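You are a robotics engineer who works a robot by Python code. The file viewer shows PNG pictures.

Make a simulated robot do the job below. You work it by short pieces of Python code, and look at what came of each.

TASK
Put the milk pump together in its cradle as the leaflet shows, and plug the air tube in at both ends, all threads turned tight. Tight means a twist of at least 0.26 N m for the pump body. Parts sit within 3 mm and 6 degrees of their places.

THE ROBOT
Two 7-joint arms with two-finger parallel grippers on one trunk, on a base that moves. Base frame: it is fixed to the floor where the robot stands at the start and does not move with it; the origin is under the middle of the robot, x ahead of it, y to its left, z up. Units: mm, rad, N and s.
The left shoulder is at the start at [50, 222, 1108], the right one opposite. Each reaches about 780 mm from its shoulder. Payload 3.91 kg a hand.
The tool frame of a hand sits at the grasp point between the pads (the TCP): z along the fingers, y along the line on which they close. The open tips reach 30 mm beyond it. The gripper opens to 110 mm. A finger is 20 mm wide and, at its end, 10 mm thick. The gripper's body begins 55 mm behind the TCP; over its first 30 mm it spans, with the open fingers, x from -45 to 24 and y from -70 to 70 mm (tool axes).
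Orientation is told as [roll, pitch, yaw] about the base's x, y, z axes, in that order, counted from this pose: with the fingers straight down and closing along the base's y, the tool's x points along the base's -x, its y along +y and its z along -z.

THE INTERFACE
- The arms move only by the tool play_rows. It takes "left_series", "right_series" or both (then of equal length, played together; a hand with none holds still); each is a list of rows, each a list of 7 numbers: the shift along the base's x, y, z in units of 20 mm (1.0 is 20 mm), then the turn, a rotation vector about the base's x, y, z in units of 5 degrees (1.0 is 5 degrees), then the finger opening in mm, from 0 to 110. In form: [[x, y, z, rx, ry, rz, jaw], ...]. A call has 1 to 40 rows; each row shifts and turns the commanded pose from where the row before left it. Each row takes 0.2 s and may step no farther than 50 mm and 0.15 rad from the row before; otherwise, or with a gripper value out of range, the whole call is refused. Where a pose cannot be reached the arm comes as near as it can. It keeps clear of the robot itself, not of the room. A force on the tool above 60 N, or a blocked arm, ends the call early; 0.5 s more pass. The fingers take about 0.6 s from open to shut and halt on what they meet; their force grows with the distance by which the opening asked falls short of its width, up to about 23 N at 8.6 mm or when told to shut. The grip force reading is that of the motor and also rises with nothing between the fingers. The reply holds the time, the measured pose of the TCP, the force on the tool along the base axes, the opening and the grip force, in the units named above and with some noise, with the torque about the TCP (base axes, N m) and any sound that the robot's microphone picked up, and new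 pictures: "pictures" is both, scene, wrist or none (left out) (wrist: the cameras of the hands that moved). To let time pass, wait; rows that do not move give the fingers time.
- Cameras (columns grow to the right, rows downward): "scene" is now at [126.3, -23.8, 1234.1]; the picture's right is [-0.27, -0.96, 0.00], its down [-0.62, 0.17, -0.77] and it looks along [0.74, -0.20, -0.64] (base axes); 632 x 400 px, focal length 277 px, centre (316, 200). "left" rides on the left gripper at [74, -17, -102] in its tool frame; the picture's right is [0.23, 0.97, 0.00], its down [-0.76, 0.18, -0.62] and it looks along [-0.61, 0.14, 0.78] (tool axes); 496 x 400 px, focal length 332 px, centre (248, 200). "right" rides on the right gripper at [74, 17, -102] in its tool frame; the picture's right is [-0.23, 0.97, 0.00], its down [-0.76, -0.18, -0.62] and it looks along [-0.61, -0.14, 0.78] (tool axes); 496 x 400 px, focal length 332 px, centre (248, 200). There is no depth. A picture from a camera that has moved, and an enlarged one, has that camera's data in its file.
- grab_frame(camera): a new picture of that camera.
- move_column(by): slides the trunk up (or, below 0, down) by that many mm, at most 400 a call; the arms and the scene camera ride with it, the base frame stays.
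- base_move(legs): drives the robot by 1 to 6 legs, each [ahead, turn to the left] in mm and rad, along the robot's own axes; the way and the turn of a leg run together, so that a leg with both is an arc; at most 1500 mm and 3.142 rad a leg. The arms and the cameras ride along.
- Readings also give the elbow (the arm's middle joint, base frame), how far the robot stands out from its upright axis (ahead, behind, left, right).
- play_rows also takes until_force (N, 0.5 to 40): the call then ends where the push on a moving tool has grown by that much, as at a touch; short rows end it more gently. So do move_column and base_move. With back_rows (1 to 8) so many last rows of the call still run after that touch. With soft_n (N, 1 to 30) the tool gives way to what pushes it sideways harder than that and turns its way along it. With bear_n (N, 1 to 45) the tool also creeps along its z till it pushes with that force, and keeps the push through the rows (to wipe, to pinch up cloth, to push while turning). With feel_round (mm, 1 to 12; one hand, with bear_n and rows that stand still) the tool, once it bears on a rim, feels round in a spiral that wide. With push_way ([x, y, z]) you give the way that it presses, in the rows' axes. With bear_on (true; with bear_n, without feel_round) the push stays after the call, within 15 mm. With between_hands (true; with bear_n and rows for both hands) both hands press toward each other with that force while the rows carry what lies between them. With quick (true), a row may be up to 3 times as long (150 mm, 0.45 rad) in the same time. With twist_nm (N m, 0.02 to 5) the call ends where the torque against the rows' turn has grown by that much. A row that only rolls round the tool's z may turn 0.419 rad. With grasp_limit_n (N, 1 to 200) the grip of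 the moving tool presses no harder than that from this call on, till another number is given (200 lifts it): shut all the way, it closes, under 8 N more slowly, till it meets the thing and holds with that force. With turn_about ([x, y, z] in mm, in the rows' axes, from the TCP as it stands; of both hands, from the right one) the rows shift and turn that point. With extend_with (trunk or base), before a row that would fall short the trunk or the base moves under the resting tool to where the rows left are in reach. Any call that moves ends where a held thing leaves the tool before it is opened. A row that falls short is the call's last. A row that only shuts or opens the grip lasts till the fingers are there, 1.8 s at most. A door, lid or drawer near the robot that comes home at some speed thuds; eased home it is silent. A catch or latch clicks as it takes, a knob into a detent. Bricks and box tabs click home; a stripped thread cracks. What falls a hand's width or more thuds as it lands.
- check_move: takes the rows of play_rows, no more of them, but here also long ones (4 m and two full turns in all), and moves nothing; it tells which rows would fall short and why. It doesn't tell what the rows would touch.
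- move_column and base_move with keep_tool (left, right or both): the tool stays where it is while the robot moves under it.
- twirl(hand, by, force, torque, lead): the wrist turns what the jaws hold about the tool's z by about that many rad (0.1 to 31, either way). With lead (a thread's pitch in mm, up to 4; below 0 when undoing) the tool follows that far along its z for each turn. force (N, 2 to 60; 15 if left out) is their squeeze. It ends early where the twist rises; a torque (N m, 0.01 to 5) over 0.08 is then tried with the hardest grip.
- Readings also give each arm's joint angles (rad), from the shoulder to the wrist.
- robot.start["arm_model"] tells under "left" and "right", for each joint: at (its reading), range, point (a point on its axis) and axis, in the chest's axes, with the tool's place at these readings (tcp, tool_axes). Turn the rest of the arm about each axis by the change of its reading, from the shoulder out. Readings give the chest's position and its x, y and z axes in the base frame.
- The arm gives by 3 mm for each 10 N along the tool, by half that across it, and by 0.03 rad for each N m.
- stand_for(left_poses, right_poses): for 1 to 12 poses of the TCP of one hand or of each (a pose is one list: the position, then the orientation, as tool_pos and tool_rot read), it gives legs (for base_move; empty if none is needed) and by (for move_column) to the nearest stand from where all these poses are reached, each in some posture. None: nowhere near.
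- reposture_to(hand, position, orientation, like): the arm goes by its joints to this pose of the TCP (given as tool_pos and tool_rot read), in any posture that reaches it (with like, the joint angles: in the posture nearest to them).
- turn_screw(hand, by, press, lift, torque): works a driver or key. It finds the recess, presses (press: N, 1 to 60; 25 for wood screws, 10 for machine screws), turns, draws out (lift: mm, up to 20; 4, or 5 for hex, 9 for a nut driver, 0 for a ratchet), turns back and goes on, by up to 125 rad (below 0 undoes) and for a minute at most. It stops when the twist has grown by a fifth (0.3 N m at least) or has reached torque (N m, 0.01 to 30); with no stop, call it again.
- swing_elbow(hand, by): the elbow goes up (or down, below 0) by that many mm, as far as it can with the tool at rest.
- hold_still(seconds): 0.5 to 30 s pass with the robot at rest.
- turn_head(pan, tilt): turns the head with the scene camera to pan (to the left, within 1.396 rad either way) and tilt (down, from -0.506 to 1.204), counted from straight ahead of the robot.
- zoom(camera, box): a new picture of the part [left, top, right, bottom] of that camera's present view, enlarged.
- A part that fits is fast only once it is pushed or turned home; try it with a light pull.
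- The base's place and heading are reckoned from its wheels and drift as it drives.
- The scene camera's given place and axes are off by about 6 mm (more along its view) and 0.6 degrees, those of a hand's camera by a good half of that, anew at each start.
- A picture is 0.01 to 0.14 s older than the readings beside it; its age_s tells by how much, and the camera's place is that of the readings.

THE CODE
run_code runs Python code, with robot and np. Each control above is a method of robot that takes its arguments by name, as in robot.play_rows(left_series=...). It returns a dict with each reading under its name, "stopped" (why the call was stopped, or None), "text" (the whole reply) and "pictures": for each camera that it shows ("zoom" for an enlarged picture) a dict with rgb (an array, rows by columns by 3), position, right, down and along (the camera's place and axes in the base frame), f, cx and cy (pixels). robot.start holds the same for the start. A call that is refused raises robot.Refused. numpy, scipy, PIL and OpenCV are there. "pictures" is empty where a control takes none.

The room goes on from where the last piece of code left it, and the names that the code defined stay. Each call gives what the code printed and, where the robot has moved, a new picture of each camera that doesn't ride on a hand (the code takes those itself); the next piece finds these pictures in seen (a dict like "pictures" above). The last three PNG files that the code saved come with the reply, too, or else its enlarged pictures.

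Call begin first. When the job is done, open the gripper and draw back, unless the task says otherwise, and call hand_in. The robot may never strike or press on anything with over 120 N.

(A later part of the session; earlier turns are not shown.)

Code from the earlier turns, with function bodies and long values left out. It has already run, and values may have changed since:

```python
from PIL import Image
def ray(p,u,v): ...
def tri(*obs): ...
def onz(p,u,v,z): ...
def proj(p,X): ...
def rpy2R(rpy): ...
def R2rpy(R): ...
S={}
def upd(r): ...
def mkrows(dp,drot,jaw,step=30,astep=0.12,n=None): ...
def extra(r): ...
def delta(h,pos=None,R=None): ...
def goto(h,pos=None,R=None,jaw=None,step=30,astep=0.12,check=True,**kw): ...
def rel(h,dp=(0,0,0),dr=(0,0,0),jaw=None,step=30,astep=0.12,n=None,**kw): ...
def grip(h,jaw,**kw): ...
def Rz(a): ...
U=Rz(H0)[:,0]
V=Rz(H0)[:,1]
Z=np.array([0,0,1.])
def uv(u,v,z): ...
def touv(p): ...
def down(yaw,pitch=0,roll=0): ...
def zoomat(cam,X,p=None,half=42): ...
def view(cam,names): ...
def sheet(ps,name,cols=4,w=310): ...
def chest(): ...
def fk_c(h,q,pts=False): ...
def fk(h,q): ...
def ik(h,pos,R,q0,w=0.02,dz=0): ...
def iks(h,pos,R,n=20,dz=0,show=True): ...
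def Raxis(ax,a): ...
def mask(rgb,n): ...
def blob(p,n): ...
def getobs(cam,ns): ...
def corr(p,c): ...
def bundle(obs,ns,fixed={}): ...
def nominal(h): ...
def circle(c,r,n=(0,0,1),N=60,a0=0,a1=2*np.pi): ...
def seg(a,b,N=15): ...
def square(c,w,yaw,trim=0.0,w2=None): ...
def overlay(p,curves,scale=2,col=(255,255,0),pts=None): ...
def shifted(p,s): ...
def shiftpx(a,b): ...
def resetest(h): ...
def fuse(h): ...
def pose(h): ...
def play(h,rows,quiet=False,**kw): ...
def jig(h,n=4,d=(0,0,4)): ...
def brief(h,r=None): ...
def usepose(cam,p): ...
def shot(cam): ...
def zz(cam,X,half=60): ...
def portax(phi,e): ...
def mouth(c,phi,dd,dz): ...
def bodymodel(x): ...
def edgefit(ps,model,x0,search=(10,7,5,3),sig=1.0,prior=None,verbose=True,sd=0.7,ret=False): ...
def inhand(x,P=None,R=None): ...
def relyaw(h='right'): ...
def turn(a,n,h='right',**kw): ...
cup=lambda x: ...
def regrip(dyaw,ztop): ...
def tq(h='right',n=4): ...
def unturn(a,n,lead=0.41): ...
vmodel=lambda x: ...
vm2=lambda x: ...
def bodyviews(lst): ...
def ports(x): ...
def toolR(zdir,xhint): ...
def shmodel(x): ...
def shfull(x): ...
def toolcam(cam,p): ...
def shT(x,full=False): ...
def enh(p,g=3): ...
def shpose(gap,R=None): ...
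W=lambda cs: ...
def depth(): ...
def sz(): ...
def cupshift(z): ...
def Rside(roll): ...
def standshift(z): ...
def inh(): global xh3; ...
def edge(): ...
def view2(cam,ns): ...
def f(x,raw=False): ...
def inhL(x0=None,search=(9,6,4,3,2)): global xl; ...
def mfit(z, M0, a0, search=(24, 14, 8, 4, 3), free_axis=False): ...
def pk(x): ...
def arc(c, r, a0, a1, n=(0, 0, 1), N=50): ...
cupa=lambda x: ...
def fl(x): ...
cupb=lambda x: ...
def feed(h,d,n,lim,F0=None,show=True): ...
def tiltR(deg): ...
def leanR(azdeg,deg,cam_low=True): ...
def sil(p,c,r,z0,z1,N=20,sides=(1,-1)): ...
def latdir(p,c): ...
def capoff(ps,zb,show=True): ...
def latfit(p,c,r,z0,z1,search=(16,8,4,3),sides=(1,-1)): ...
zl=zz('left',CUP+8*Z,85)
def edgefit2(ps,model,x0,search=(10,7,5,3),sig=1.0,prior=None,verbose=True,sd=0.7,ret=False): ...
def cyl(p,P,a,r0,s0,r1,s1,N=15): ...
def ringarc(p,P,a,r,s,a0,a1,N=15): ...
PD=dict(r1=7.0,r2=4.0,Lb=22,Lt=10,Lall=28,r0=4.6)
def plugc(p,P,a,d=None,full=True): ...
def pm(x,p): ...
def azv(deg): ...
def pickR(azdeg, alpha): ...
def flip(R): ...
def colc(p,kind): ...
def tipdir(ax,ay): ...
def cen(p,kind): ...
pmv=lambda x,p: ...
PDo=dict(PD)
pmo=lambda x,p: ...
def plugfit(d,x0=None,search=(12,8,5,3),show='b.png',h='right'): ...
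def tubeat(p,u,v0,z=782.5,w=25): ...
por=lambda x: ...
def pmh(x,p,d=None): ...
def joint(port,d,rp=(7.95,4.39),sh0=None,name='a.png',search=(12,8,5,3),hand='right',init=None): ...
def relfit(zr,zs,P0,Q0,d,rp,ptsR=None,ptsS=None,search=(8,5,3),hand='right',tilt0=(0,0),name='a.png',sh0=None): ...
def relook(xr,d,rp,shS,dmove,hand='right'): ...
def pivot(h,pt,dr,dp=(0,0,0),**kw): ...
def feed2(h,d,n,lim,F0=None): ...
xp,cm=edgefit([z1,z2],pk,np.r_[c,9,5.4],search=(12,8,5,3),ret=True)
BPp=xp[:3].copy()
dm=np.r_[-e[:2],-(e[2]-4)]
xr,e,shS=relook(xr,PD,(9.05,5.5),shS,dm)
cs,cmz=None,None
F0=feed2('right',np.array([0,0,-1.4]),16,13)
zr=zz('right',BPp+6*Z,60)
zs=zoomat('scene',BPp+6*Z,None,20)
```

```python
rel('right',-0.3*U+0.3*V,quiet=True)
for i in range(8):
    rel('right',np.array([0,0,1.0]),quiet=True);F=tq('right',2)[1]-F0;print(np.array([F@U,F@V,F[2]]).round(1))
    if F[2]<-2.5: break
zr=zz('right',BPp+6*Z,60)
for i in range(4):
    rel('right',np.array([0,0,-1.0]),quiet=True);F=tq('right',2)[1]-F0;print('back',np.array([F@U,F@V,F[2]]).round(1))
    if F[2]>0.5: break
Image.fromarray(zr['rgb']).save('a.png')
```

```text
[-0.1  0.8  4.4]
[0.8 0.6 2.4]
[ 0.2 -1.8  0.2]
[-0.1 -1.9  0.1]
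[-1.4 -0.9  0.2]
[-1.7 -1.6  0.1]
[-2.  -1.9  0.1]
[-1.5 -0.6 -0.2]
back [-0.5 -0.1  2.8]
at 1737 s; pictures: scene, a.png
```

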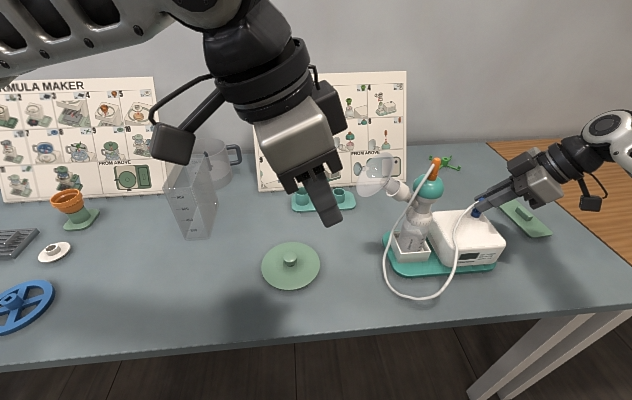

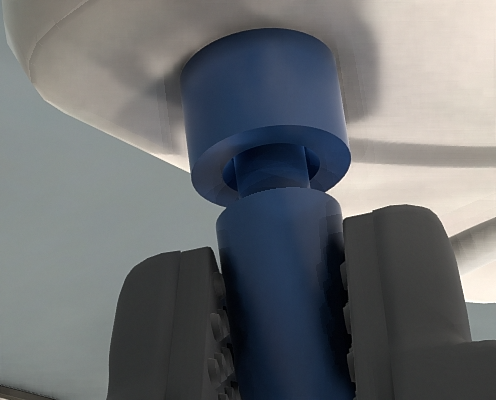

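```python
_upd=upd
HEARD=[]
def upd(r):
    for l in r.get('text','').split('\n'):
        if 'heard' in l: HEARD.append((r.get('clock'),l));print('  [sound]',r.get('clock'),l)
    return _upd(r)
zr=zz('right',BPp+10*Z,65);zs=zoomat('scene',BPp+10*Z,None,20)
Image.fromarray(overlay(zr,[])).save('a.png');Image.fromarray(overlay(zs,[])).save('b.png')
T,F=tq('right',4);F=F-F0;print(np.array([F@U,F@V,F[2]]).round(1),np.array([T@U,T@V,T[2]]).round(2))
```

```text
[-1.1  0.2  2.8] [0.04 0.04 0.02]
at 1739 s; pictures: scene, a.png, b.png
```

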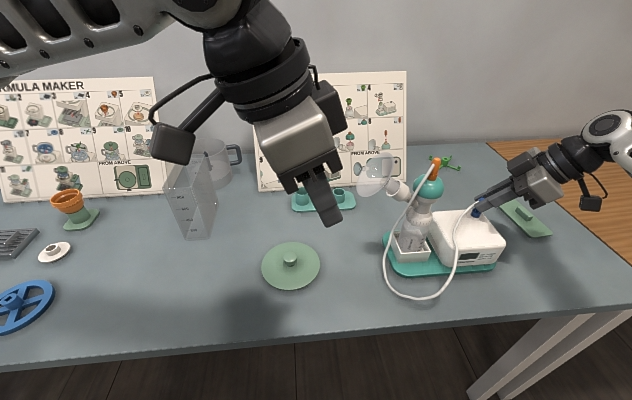

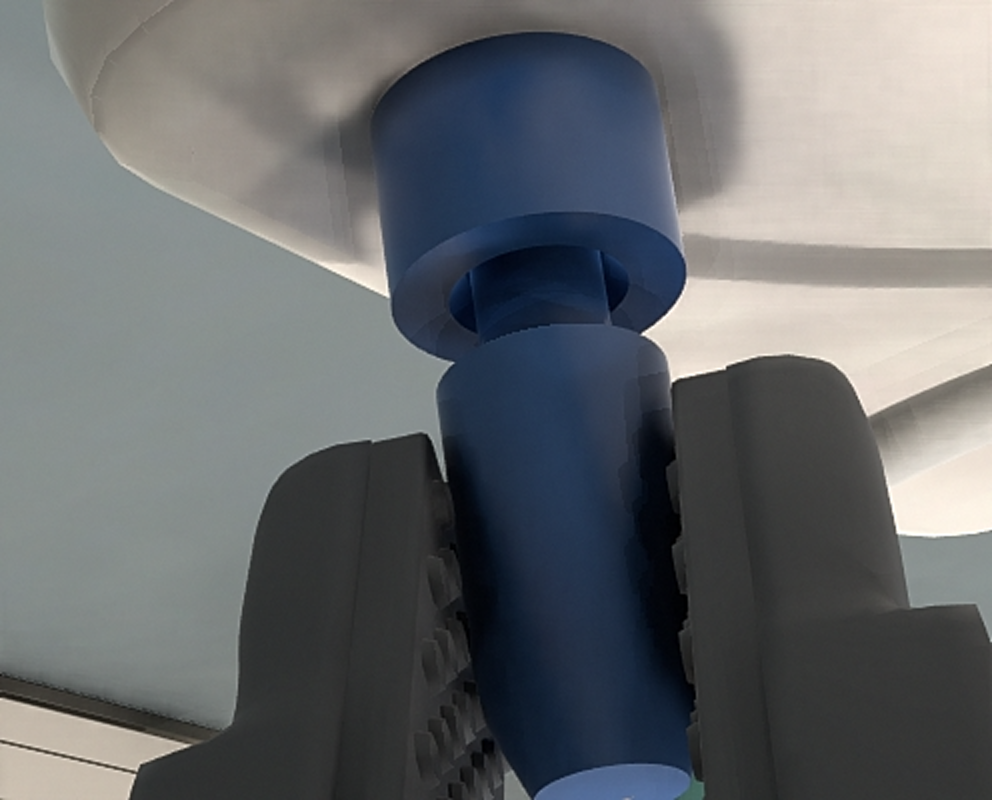

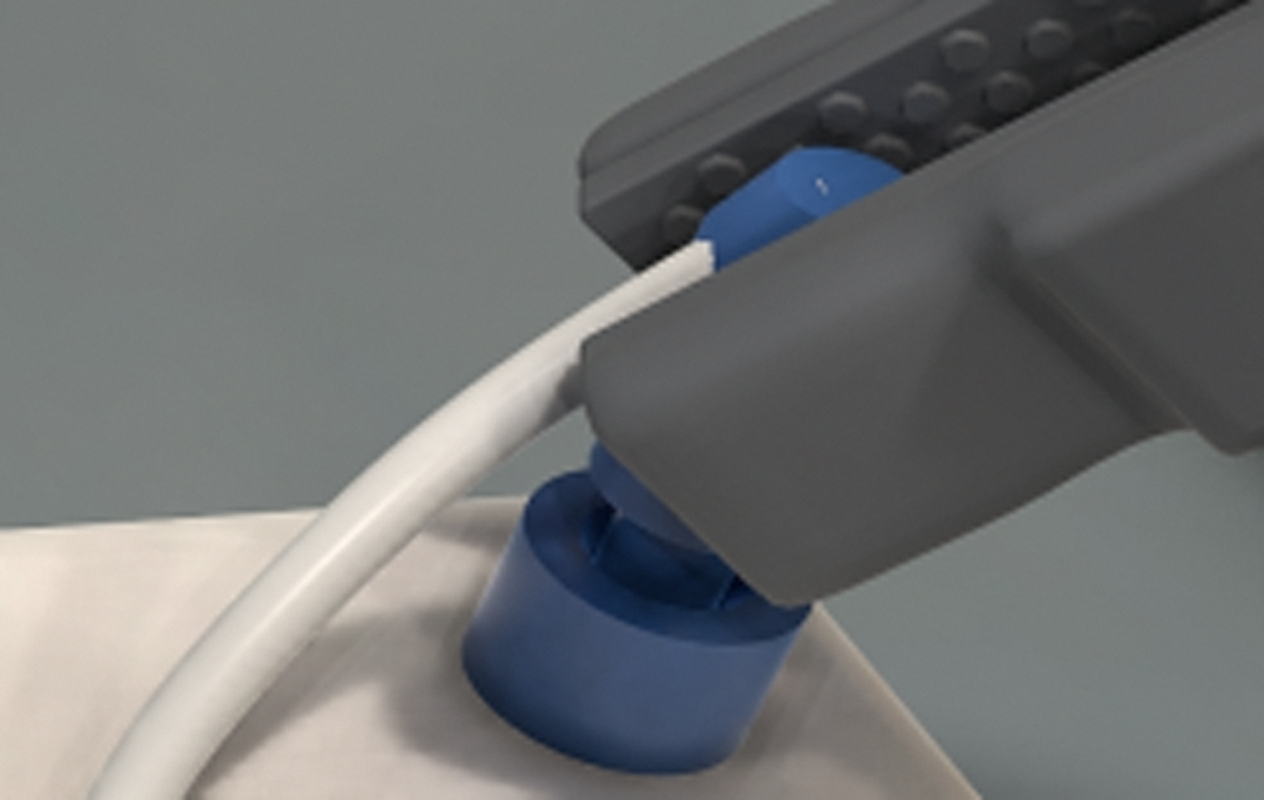

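```python
def feed3(h,dz,n,stop,F0,k=0.12):
    tot=0;lat=np.zeros(3)
    for i in range(n):
        rel(h,np.array([0,0,dz])+lat,quiet=True);tot+=dz
        T,F=tq(h,2);F=F-F0
        lat=np.r_[np.clip(F[:2]*k,-0.3,0.3),0]
        print('went %.1f'%tot,'F uvz',np.array([F@U,F@V,F[2]]).round(1),'T',np.array([T@U,T@V,T[2]]).round(2))
        if stop(F): break
feed3('right',-1.1,16,lambda F:F[2]>14,F0)
zr=zz('right',BPp+10*Z,65);zs=zoomat('scene',BPp+10*Z,None,20)
sheet([zr,zs],'a.png',2,700)
```

```text
went -1.1 F uvz [-0.4 -0.   4.5] T [0.05 0.   0.  ]
went -2.2 F uvz [-1.  -0.1  5.4] T [ 0.04 -0.01  0.04]
went -3.3 F uvz [-1.3 -0.2  7.2] T [0.07 0.01 0.  ]
went -4.4 F uvz [-1.2 -0.2  7.1] T [0.1  0.   0.02]
went -5.5 F uvz [-1.7 -0.1  5.6] T [ 0.06 -0.    0.02]
went -6.6 F uvz [-0.7 -0.4  5.8] T [ 0.06 -0.    0.01]
went -7.7 F uvz [-0.6 -0.6  5.4] T [0.05 0.01 0.02]
went -8.8 F uvz [-0.5 -0.7  7.8] T [0.07 0.   0.  ]
went -9.9 F uvz [-1.   0.7  9.4] T [0.12 0.   0.02]
went -11.0 F uvz [ 0.8  0.5 10.5] T [ 0.12 -0.06  0.01]
went -12.1 F uvz [ 0.7  0.7 11.7] T [ 0.13 -0.07  0.01]
went -13.2 F uvz [-0.5 -0.3 13.2] T [ 0.16 -0.05  0.  ]
went -14.3 F uvz [-0.2 -0.7 15. ] T [ 0.13 -0.04 -0.  ]
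at 1757 s; pictures: scene, a.png
```

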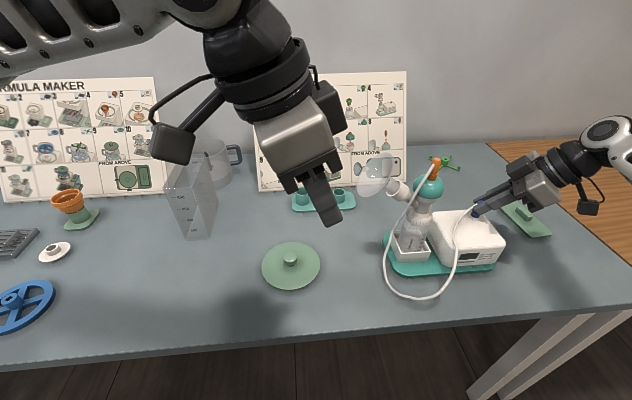

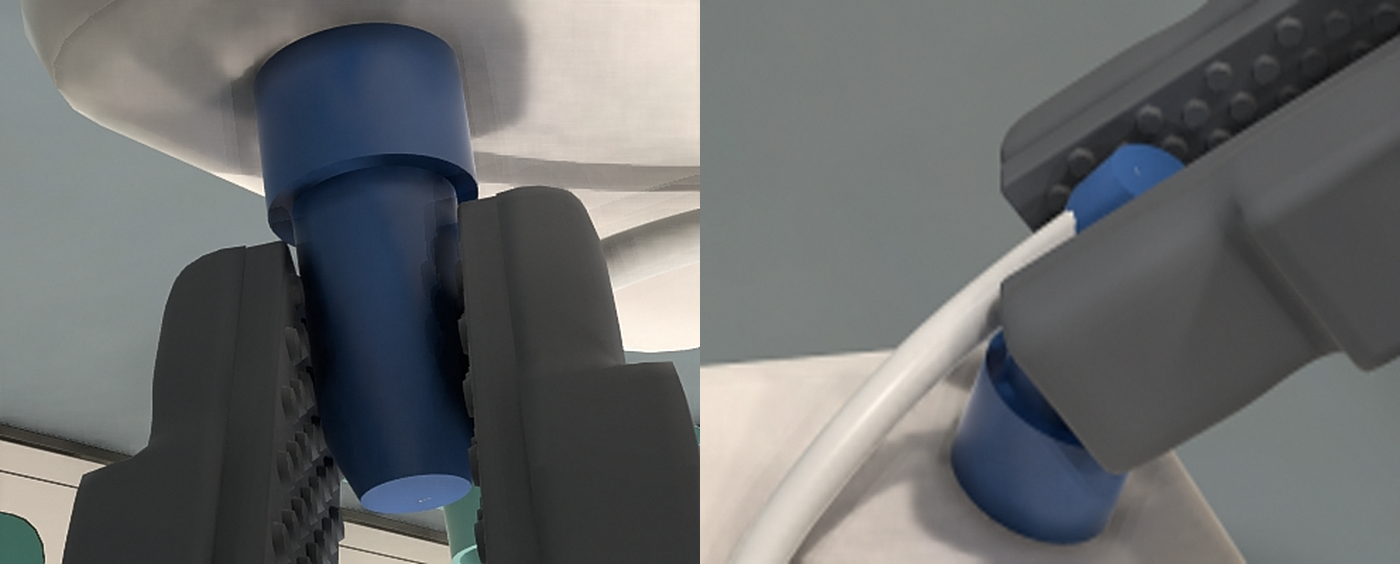

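```python
cnt=[0]
def st(F):
    if F[2]<1: cnt[0]+=1
    return F[2]<-2.2 or cnt[0]>=4
feed3('right',1.0,16,st,F0)
zr=zz('right',BPp+10*Z,65);zs=zoomat('scene',BPp+10*Z,None,20)
sheet([zr,zs],'a.png',2,700)
```

```text
went 1.0 F uvz [-0.7 -1.6 15. ] T [ 0.12 -0.03 -0.  ]
went 2.0 F uvz [ 0.4  0.9 14. ] T [ 0.14 -0.02  0.02]
went 3.0 F uvz [-0.1  0.2 11.8] T [ 0.17 -0.06 -0.  ]
went 4.0 F uvz [ 0.7  0.7 10.6] T [ 0.14 -0.07  0.02]
went 5.0 F uvz [ 0.7 -0.7  8.9] T [ 0.09 -0.05 -0.  ]
went 6.0 F uvz [-0.5 -0.5  7.8] T [ 0.09 -0.01  0.02]
went 7.0 F uvz [-0.2 -0.6  7.6] T [0.07 0.01 0.02]
went 8.0 F uvz [-0.5 -0.4  4.9] T [ 0.04 -0.01  0.02]
went 9.0 F uvz [-0.5  1.7  3.8] T [ 0.08 -0.01 -0.02]
went 10.0 F uvz [0.5 3.1 2.2] T [ 0.14 -0.03  0.02]
went 11.0 F uvz [3.1 0.3 0.5] T [ 0.05 -0.12 -0.03]
went 12.0 F uvz [ 1.   0.8 -0.8] T [ 0.01 -0.03 -0.04]
went 13.0 F uvz [-0.8  2.4  0.3] T [0.04 0.06 0.02]
went 14.0 F uvz [-2.2  0.   0.5] T [-0.04  0.08  0.02]
at 1778 s; pictures: scene, a.png
```

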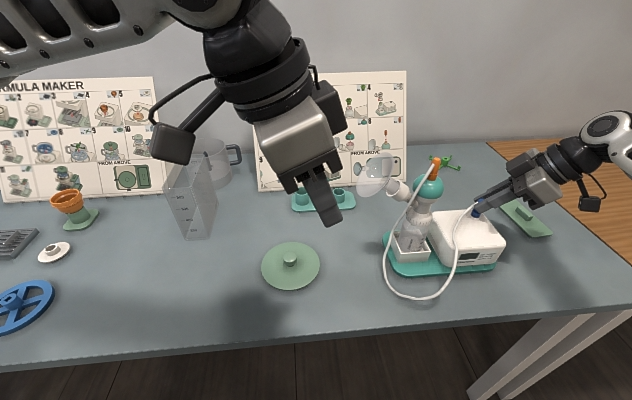

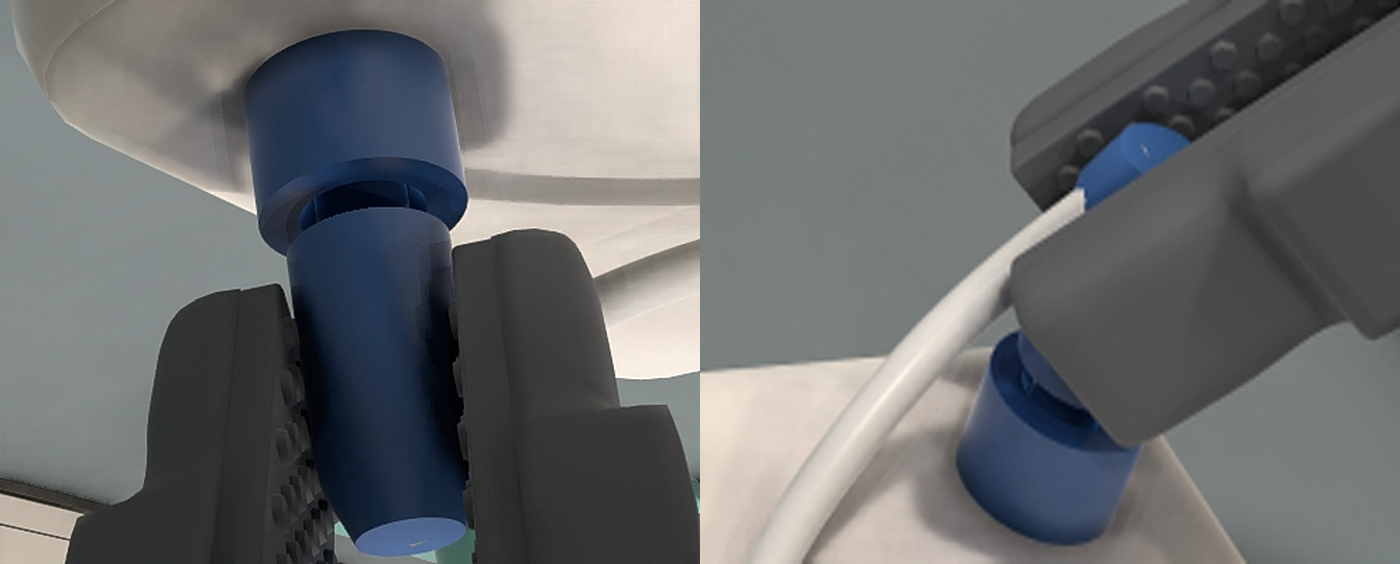

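```python
feed3('right',2.5,5,lambda F:False,F0,k=0.08)
zr=zz('right',BPp+6*Z,52);zs=zoomat('scene',BPp+6*Z,None,20)
Image.fromarray(overlay(zr,[])).save('a.png');Image.fromarray(overlay(zs,[])).save('b.png')
F0b=tq('right',6)[1];print(F0,F0b)
```

```text
[sound] 1778.8 heard: pop
  >> heard: pop
went 2.5 F uvz [1.6 0.4 2.5] T [ 0.08 -0.12 -0.02]
went 5.0 F uvz [ 3.   0.3 -0.1] T [-0.01 -0.09 -0.02]
went 7.5 F uvz [ 2.7  0.5 -0.1] T [ 0.01 -0.13 -0.02]
went 10.0 F uvz [-0.   0.1  0.1] T [ 0.03 -0.01  0.02]
went 12.5 F uvz [0.2 0.5 0.7] T [0.01 0.01 0.  ]
[ 0.    -0.233 -0.033] [-0.383 -0.117  0.1  ]
at 1790 s; pictures: scene, a.png, b.png
```

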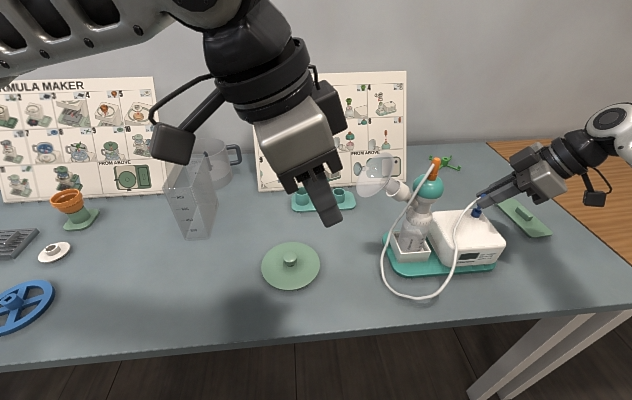

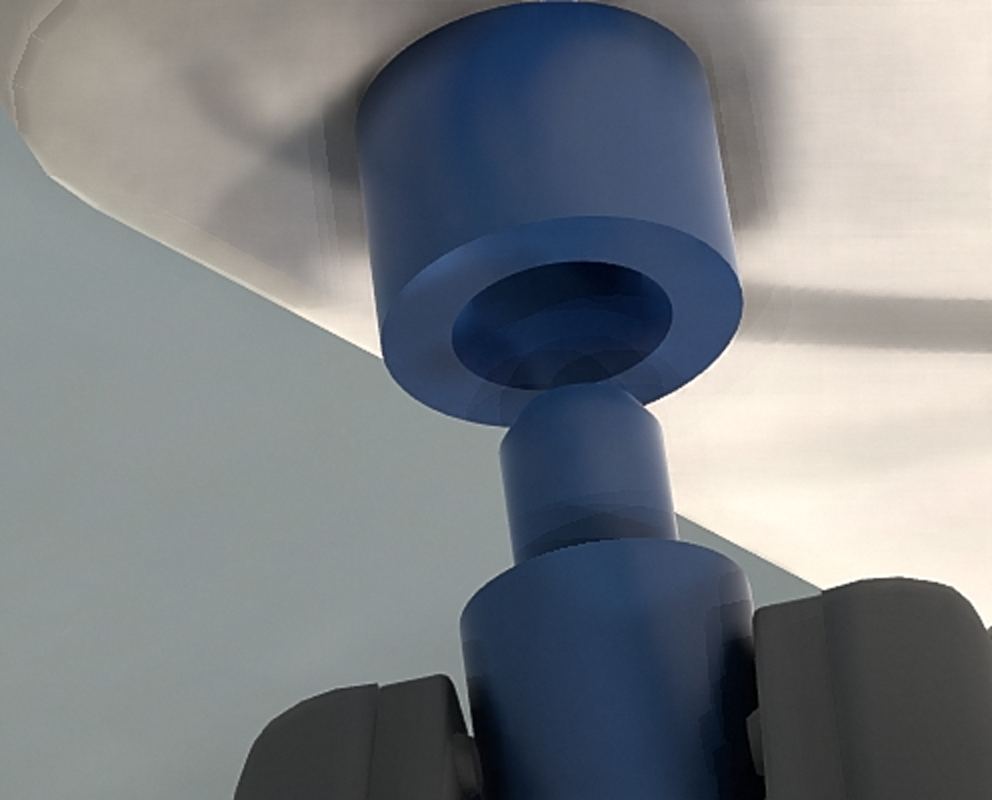

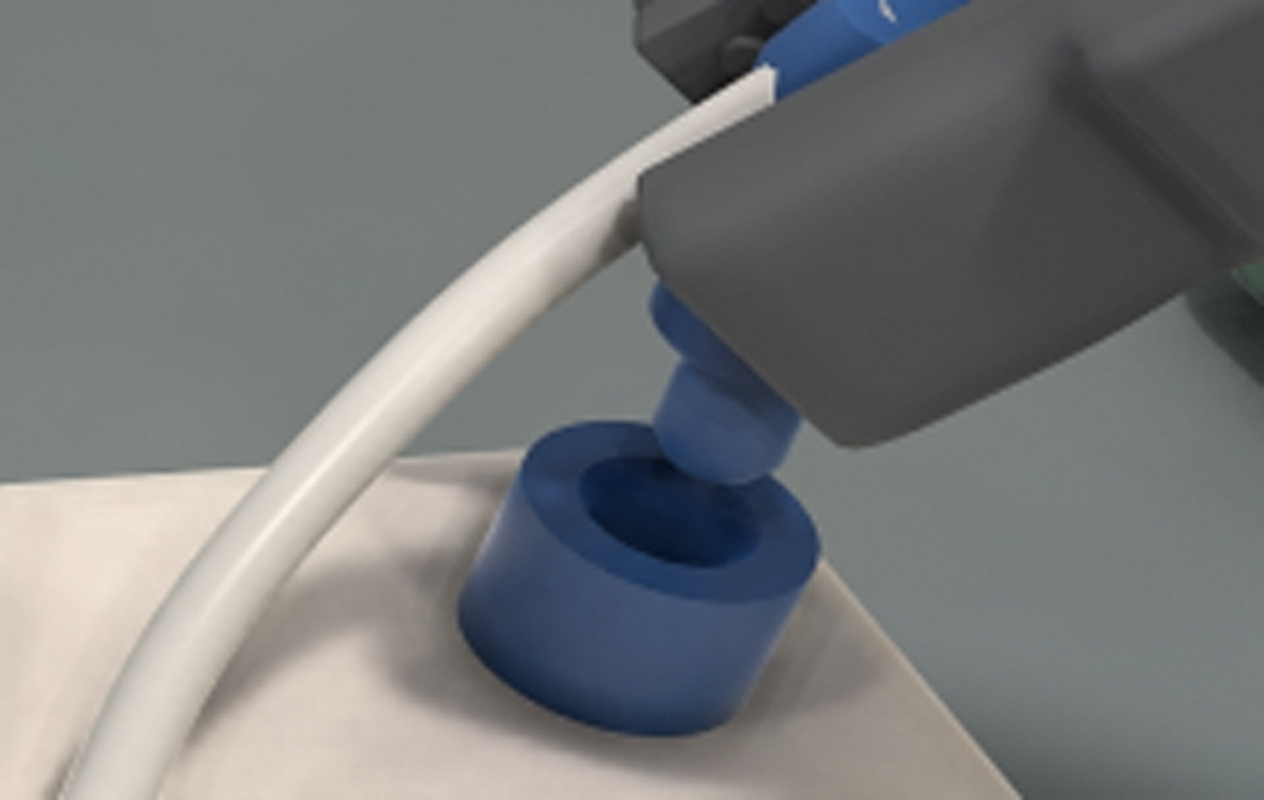

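```python
F0=(F0+F0b)/2
rel('right',0.55*U+0.36*V-4*Z,step=2,quiet=True)
n0=len(HEARD)
def gapimg():
    return zz('right',BPp+8*Z,52)
ims=[]
def st(F):
    ims.append(gapimg())
    return len(HEARD)>n0 or F[2]>14
feed3('right',-1.2,18,st,F0,k=0.08)
sheet(ims[-8:],'a.png',4,380)
```

```text
went -1.2 F uvz [ 0.5 -0.   0.6] T [0.03 0.   0.01]
went -2.4 F uvz [-0.  -0.1 -0.3] T [-0.01 -0.01  0.02]
went -3.6 F uvz [0.1 0.9 1.5] T [ 0.01 -0.    0.  ]
went -4.8 F uvz [0.6 0.8 2.8] T [ 0.02 -0.02 -0.02]
went -6.0 F uvz [0.7 0.6 2.2] T [0.04 0.   0.02]
went -7.2 F uvz [ 0.6 -0.1  3.4] T [ 0.03 -0.03 -0.03]
went -8.4 F uvz [-1.2  0.3  4.6] T [0.04 0.03 0.  ]
went -9.6 F uvz [-0.7 -0.5  5.1] T [ 0.04 -0.01 -0.02]
went -10.8 F uvz [-0.6  0.3  5.7] T [ 0.07 -0.02  0.  ]
went -12.0 F uvz [-2.1  0.4  7.9] T [0.09 0.06 0.02]
went -13.2 F uvz [-0.7 -0.1  5.9] T [ 0.08 -0.   -0.01]
  [sound] 1808.6 heard: snap
  >> heard: snap
went -14.4 F uvz [-0.5 -0.1  6. ] T [ 0.07 -0.03  0.02]
at 1810 s; pictures: scene, a.png
```

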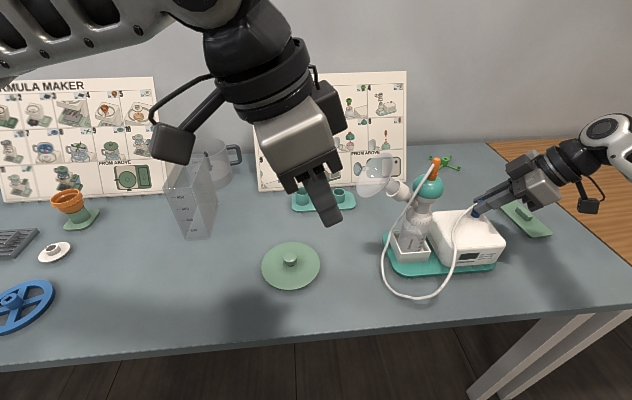

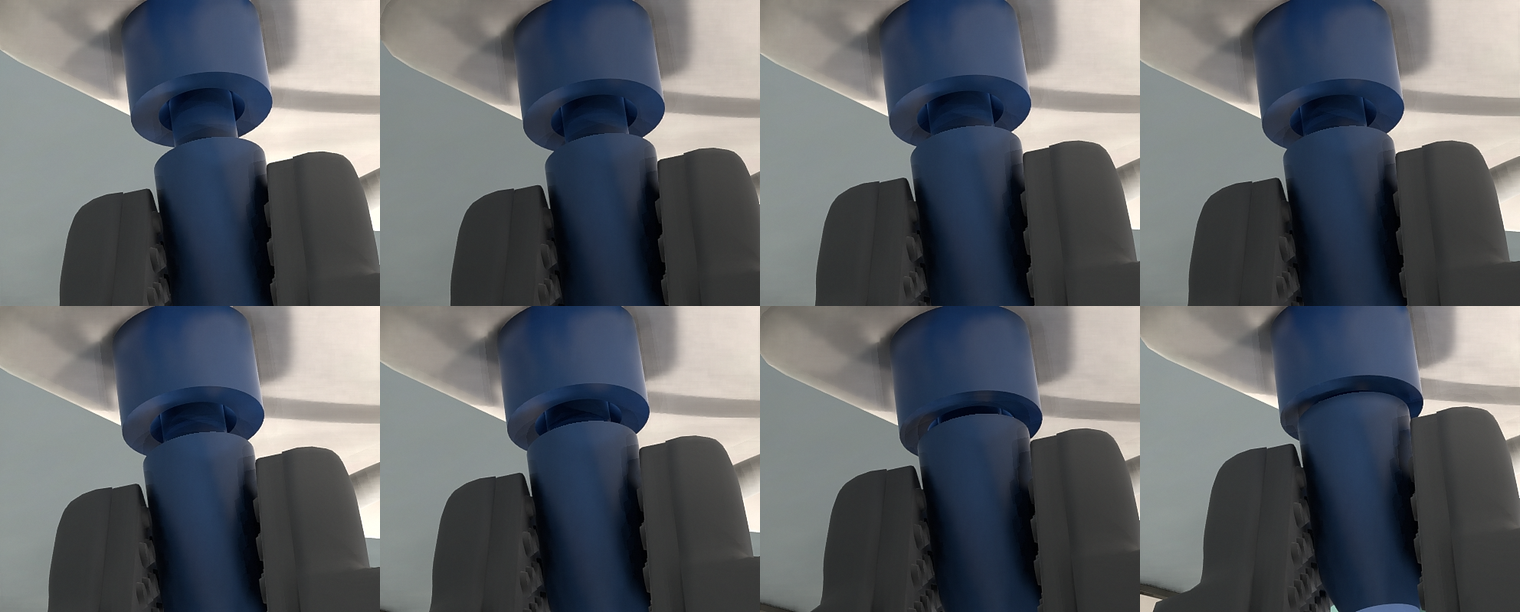

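```python
feed3('right',-1.2,5,lambda F:F[2]>9.5,F0,k=0.08)
ims=[gapimg()]
feed3('right',1.0,6,lambda F:F[2]<5.5,F0,k=0.08)
ims.append(gapimg())
grip('right',26)
ims.append(gapimg())
upd(robot.hold_still(seconds=4))
ims.append(gapimg())
zs=zoomat('scene',BPp+10*Z,None,20)
sheet(ims,'a.png',2,640);Image.fromarray(zs['rgb']).save('b.png')
```

```text
went -1.2 F uvz [-1.   0.5  6.4] T [ 0.09 -0.02  0.02]
went -2.4 F uvz [-0.9 -0.8  8.7] T [ 0.13 -0.02  0.02]
went -3.6 F uvz [-1.  -0.8 10.4] T [ 0.14 -0.02  0.04]
went 1.0 F uvz [-0.5  0.4  8. ] T [ 0.1  -0.    0.02]
went 2.0 F uvz [-0.9  0.   7.3] T [ 0.13 -0.    0.02]
went 3.0 F uvz [-1.  -0.2  5.8] T [ 0.07 -0.02  0.02]
went 4.0 F uvz [0.  0.1 4.4] T [ 0.09 -0.03  0.02]
  >> right joints allow a turn about the tool's z of: [4.363, -1.745]
right uvz [ 598.8 -253.5  900.7] rot [-0.005 -0.619  0.698] F [-0.1  0.1  0.9] T [ 0.02 -0.01  0.02] gap 25.9 grip 0.2 stop None
at 1825 s; pictures: scene, a.png, b.png
```

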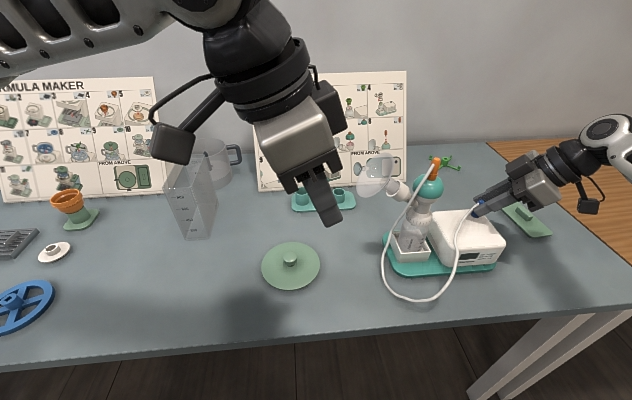

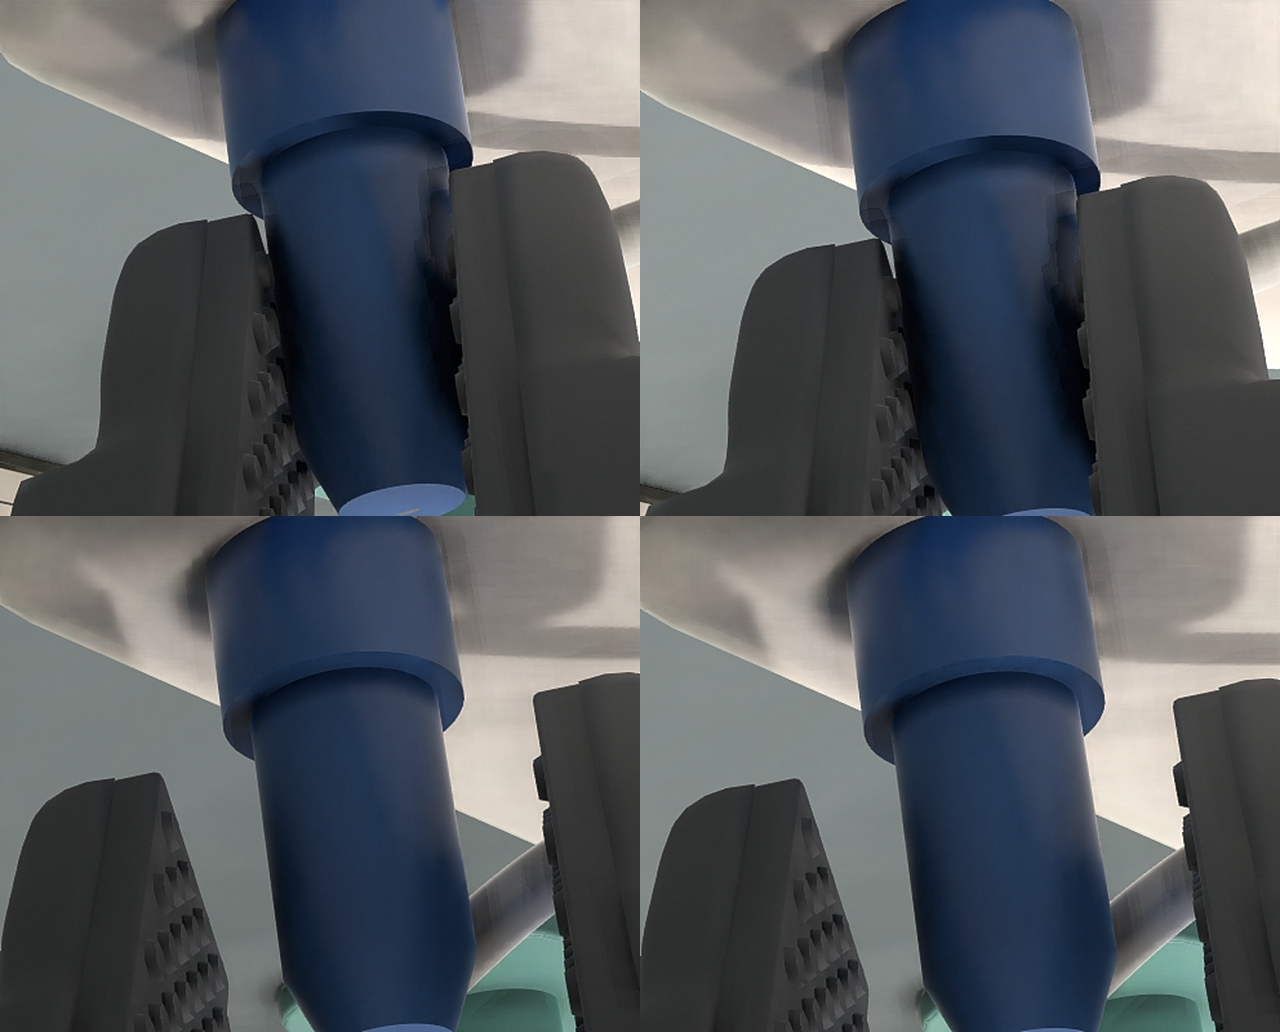

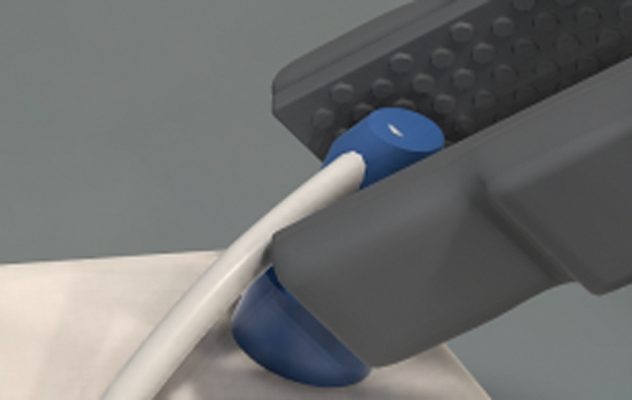

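```python
rel('right',(0,0,2),quiet=True)
grip('right',18)
F1=tq('right',4)[1]
grip('right',0,grasp_limit_n=3);upd(robot.hold_still(seconds=1))
ims=[gapimg()]
for i in range(5):
    rel('right',(0,0,0.7),quiet=True);F=tq('right',4)[1]-F1;print(np.array([F@U,F@V,F[2]]).round(1),S['right_grasp_force'])
    ims.append(gapimg())
sheet(ims,'a.png',3,480)
```

```text
>> right joints allow a turn about the tool's z of: [4.363, -1.745]
right uvz [ 598.8 -253.5  902.2] rot [-0.01  -0.611  0.702] F [ 0.   1.  -0.3] T [-0.02  0.   -0.02] gap 17.9 grip 0.3 stop None
  >> right joints allow a turn about the tool's z of: [4.363, -1.745]
right uvz [ 598.9 -253.4  902. ] rot [-0.012 -0.611  0.702] F [ 1.  -0.5  0.7] T [-0.05 -0.04 -0.01] gap 13.9 grip 2.5 stop None
[ 0.3 -1.1  0.5] 3.0
[-0.  -1.  -1.9] 3.1
[ 0.6 -1.1 -2.4] 3.0
[-0.5 -0.7 -2.8] 2.9
[-0.4 -0.7 -3.1] 3.1
at 1843 s; pictures: scene, a.png
```

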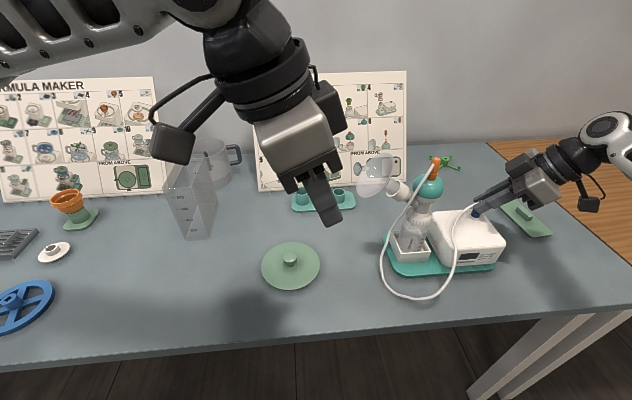

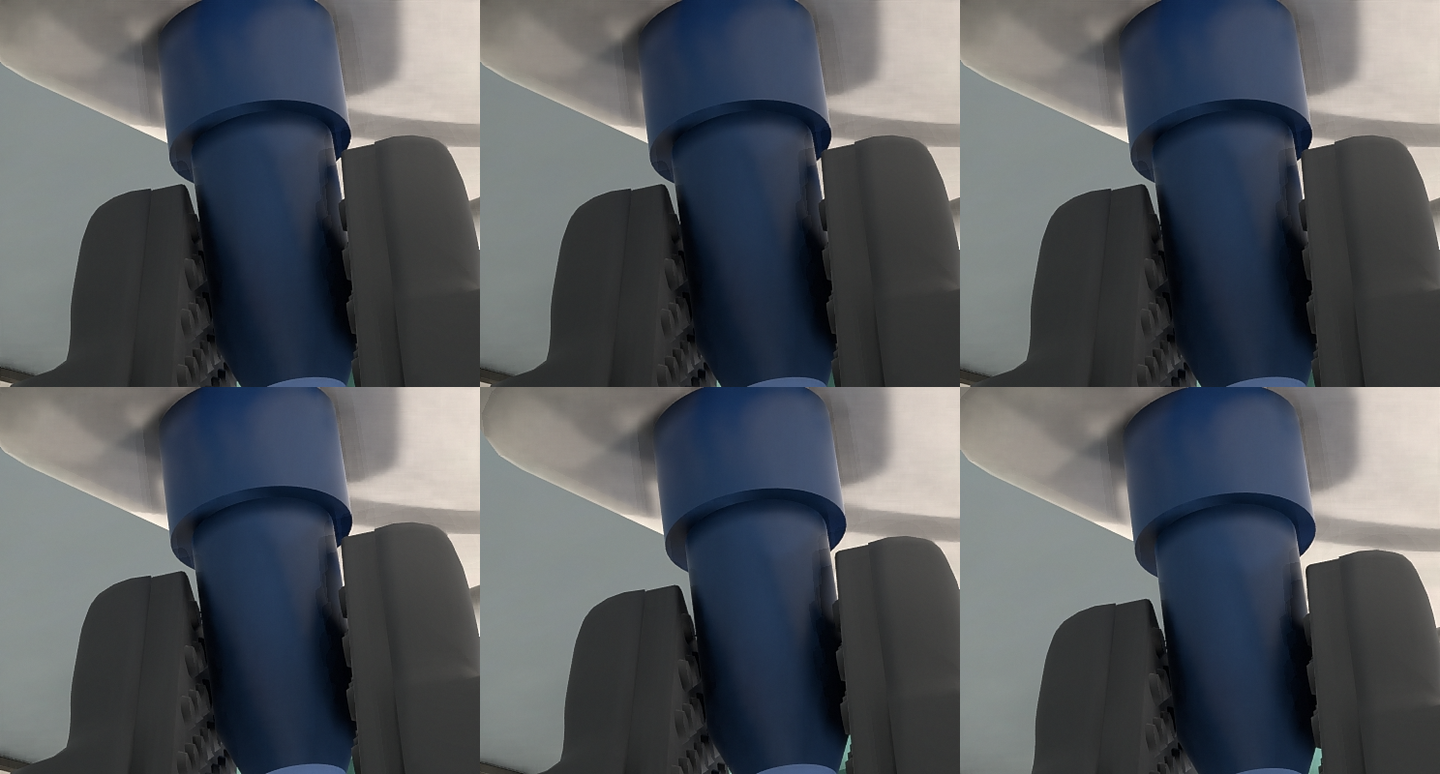

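```python
rel('right',(0,0,-1.5),quiet=True)
grip('right',26)
Pt,Rt=pose('right')
rel('right',-Rt[:,2]*35,step=5,until_force=3)
zr=zz('right',BPp+8*Z,50);zs=zoomat('scene',BPp+8*Z,None,20)
rel('right',-Rt[:,2]*30+40*Z,step=12)
z3=zoomat('scene',uv(540,-140,880),None,100)
sheet([zr,zs],'a.png',2,640);Image.fromarray(z3['rgb']).save('b.png')
```

```text
>> right joints allow a turn about the tool's z of: [4.363, -1.745]
right uvz [ 599.5 -253.4  903.1] rot [-0.007 -0.612  0.7  ] F [-0.1 -0.2  0.4] T [0.01 0.04 0.  ] gap 25.8 grip 0.2 stop None
  >> right joints allow a turn about the tool's z of: [4.189, -1.745]
right uvz [ 589.2 -270.7  931.7] rot [-0.007 -0.612  0.7  ] F [-0.2 -1.4  1.1] T [-0.01 -0.03  0.  ] gap 25.8 grip 0.1 stop None
  >> right joints allow a turn about the tool's z of: [4.189, -1.745]
right uvz [ 580.5 -285.3  996.5] rot [-0.009 -0.612  0.7  ] F [-0.2  0.1 -0.1] T [ 0.03 -0.01  0.03] gap 25.8 grip 0.0 stop None
at 1848 s; pictures: scene, a.png, b.png
```

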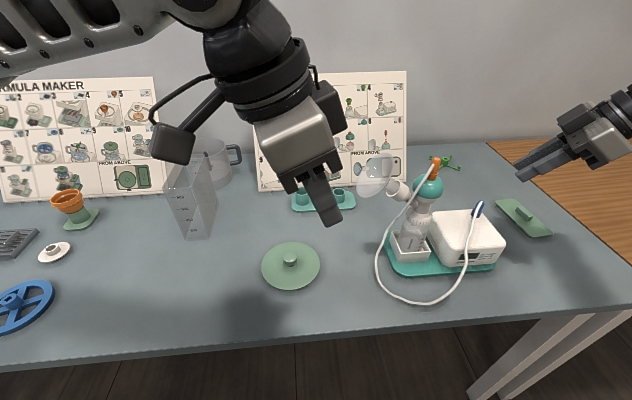

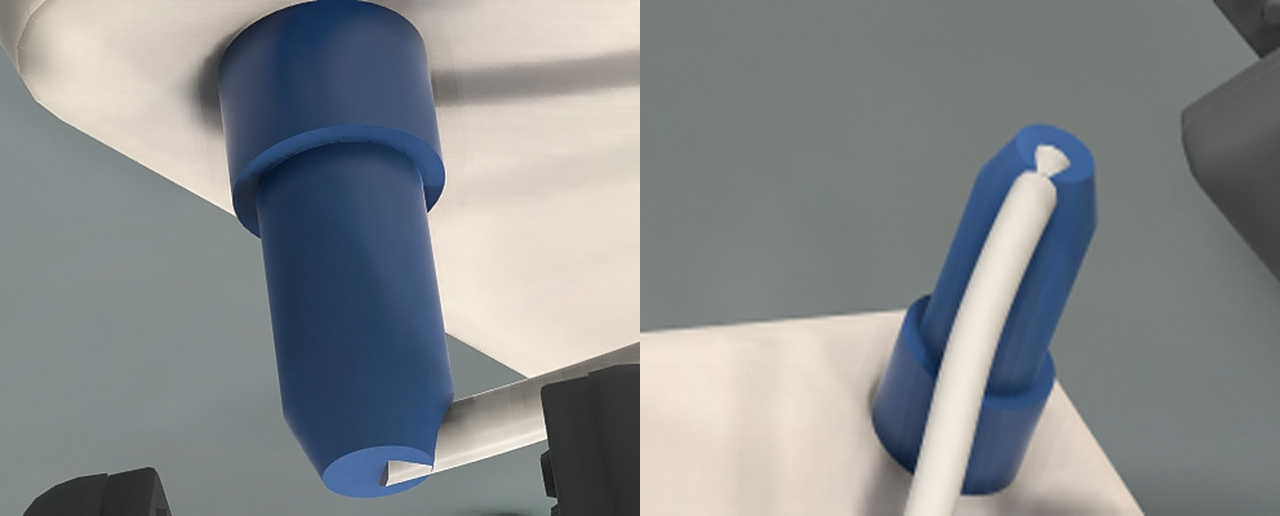

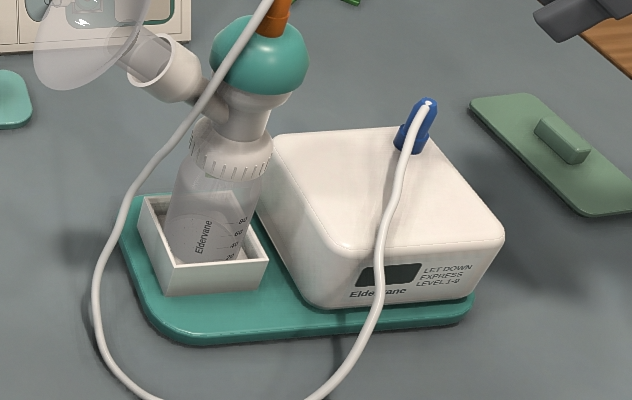

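```python
RS=leanR(-90,66)
OPp=uv(577.5,-98.5,992.5)
goto('right',uv(577,-200,1005),RS,jaw=66,step=15,astep=0.08)
jig('right',2,d=(0,0,3))
zr=zz('right',OPp-5*Z,70)
RP=leanR(150,22)
goto('left',uv(520,-50,1100),RP,jaw=34,step=20)
goto('left',OPp+70*Z-RP[:,2]*10,RP,step=10)
jig('left',2,d=(0,0,3))
zl=zz('left',OPp+5*Z,60)
cs=lambda p:por(OPp)[:1]+plugc(p,OPp,-Z,PDo)[:2]+[circle(OPp+26*Z,4.5),circle(OPp-36*Z,25.3)]
sheet([overlay(zr,cs(zr)),overlay(zl,cs(zl))],'a.png',2,700)
```

```text
Traceback (most recent call last):
  File "code193", line 3, in <module>
    goto('right',uv(577,-200,1005),RS,jaw=66,step=15,astep=0.08)
    ~~~~^^^^^^^^^^^^^^^^^^^^^^^^^^^^^^^^^^^^^^^^^^^^^^^^^^^^^^^^
  File "code6", line 28, in goto
    if 'every row is in reach' not in t: raise RuntimeError(t)
                                         ^^^^^^^^^^^^^^^^^^^^^
RuntimeError: right hand would fall short: row 10 (row 10: the arm is stretched; short by 6.0 mm and 0.052 rad; no clear posture reaches the last pose from here; it does with the base 100.0 mm ahead and 0.0 to the left; it does with the tool turned by [-0.07, -0.192, -0.471] rad about the base axes; with extend_with the robot looks for a place from which the rows are in reach)
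at 1848 s; pictures: scene
```

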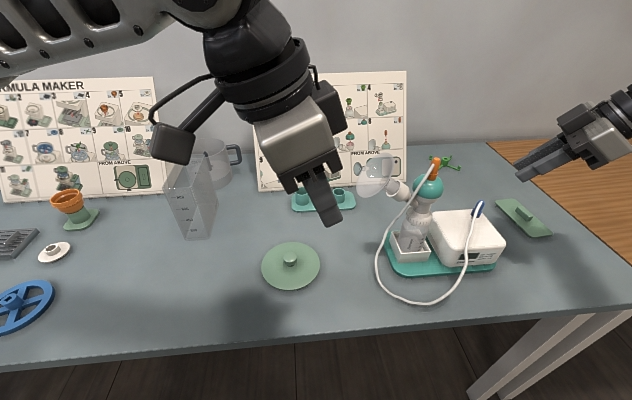

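```python
rel('left',(0,0,25),quiet=True)
r=upd(robot.base_move(legs=[[80,0]]));print(r['stopped'],S['robot x, y, heading']);resetest('left');resetest('right')
goto('right',uv(577,-200,1005),RS,jaw=66,step=15,astep=0.08)
jig('right',2,d=(0,0,3))
zr=zz('right',OPp-5*Z,70)
RP=leanR(140,22)
goto('left',uv(530,-50,1110),RP,jaw=34,step=20)
goto('left',OPp+75*Z-RP[:,2]*10,RP,step=10)
jig('left',2,d=(0,0,3))
zl=zz('left',OPp+5*Z,60)
cs=lambda p:por(OPp)[:1]+plugc(p,OPp,-Z,PDo)[:2]+[circle(OPp+26*Z,4.5),circle(OPp-36*Z,25.3)]
sheet([overlay(zr,cs(zr)),overlay(zl,cs(zl))],'a.png',2,700)
```

```text
None [205.8, 68.7, -0.672]
  >> right joints allow a turn about the tool's z of: [4.712, -1.571]
right uvz [ 576.5 -201.4 1004.7] rot [-0.001 -1.146  1.221] F [-0.3 -0.9  0.2] T [ 0.01  0.01 -0.01] gap 65.5 grip 0.1 stop None
  >> left joints allow a turn about the tool's z of: [4.189, -1.745]
left uvz [ 529.3  -49.8 1109.4] rot [ 0.003 -0.39  -1.042] F [-0.7  0.3  0.3] T [ 0.01 -0.01 -0.01] gap 33.7 grip 0.0 stop None
  >> left joints allow a turn about the tool's z of: [4.014, -1.92]
left uvz [ 574.4  -96.7 1076.3] rot [ 0.003 -0.382 -1.055] F [-0.5 -0.6 -1.6] T [ 0.01 -0.01 -0.03] gap 33.7 grip 0.0 stop None
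at 1860 s; pictures: scene, a.png
```

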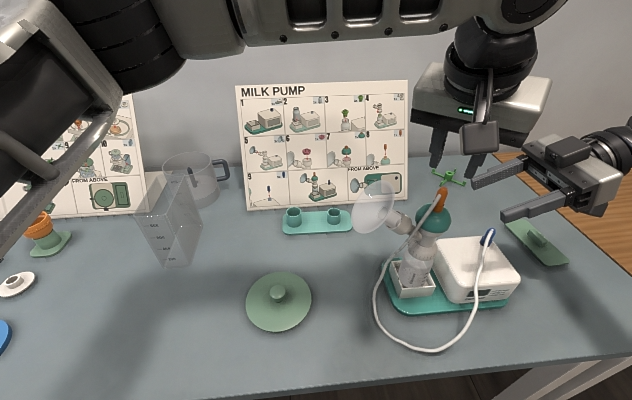

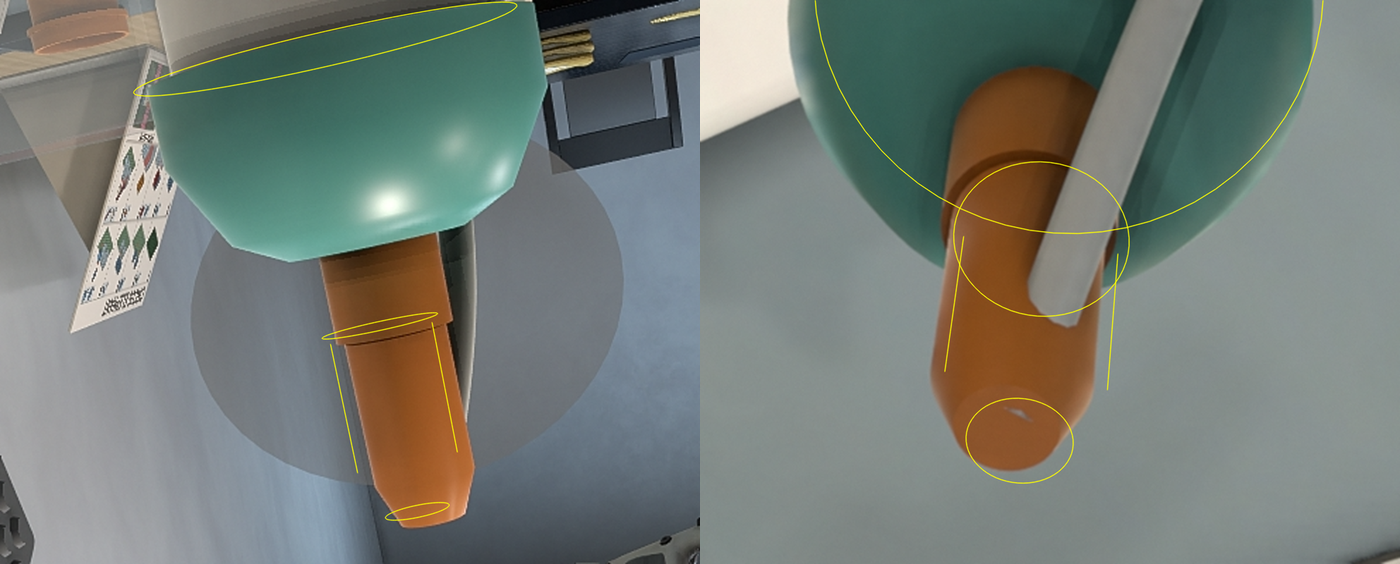

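```python
OPp=uv(575.6,-98.4,993)
G=np.r_[OPp[:2],963]-RS@np.array([0,0,23])
goto('right',G-RS[:,2]*45,RS,jaw=62,step=12)
goto('right',G,RS,step=5,until_force=2.5)
za=shot('right')
grip('right',0,grasp_limit_n=12)
GL=np.r_[OPp[:2],999.5]-RP@np.array([2,0,30])
goto('left',GL-RP[:,2]*30,RP,jaw=28,step=8)
goto('left',GL,RP,step=5,until_force=2.5)
zl=zz('left',OPp+8*Z,65);zr=zz('right',OPp,90)
sheet([za,zl,zr],'a.png',3,500)
```

```text
>> right joints allow a turn about the tool's z of: [4.712, -1.745]
right uvz [ 575.8 -160.4  990.6] rot [-0.003 -1.155  1.222] F [ 0.3  0.7 -0.3] T [ 0.    0.01 -0.02] gap 61.7 grip 0.0 stop None
  >> right joints allow a turn about the tool's z of: [4.712, -1.745]
right uvz [ 575.4 -119.4  972.7] rot [-0.002 -1.154  1.221] F [0.3 0.6 0.6] T [ 0.    0.01 -0.02] gap 61.7 grip 0.1 stop None
  >> right joints allow a turn about the tool's z of: [4.712, -1.745]
right uvz [ 575.3 -119.4  972.9] rot [-0.002 -1.154  1.221] F [ 1.1 -0.3 -0.3] T [-0.02 -0.01 -0.03] gap 49.5 grip 11.4 stop None
  >> left joints allow a turn about the tool's z of: [4.014, -1.745]
left uvz [ 560.   -85.1 1056. ] rot [ 0.002 -0.385 -1.047] F [ 0.3 -0.6  0. ] T [-0.01  0.02  0.04] gap 27.8 grip 0.0 stop None
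  >> left joints allow a turn about the tool's z of: [4.014, -1.92]
left uvz [ 568.4  -92.5 1028.4] rot [ 0.002 -0.385 -1.047] F [ 0.2  0.4 -0.4] T [-0.02 -0.04  0.03] gap 27.8 grip 0.1 stop None
at 1868 s; pictures: scene, a.png
```

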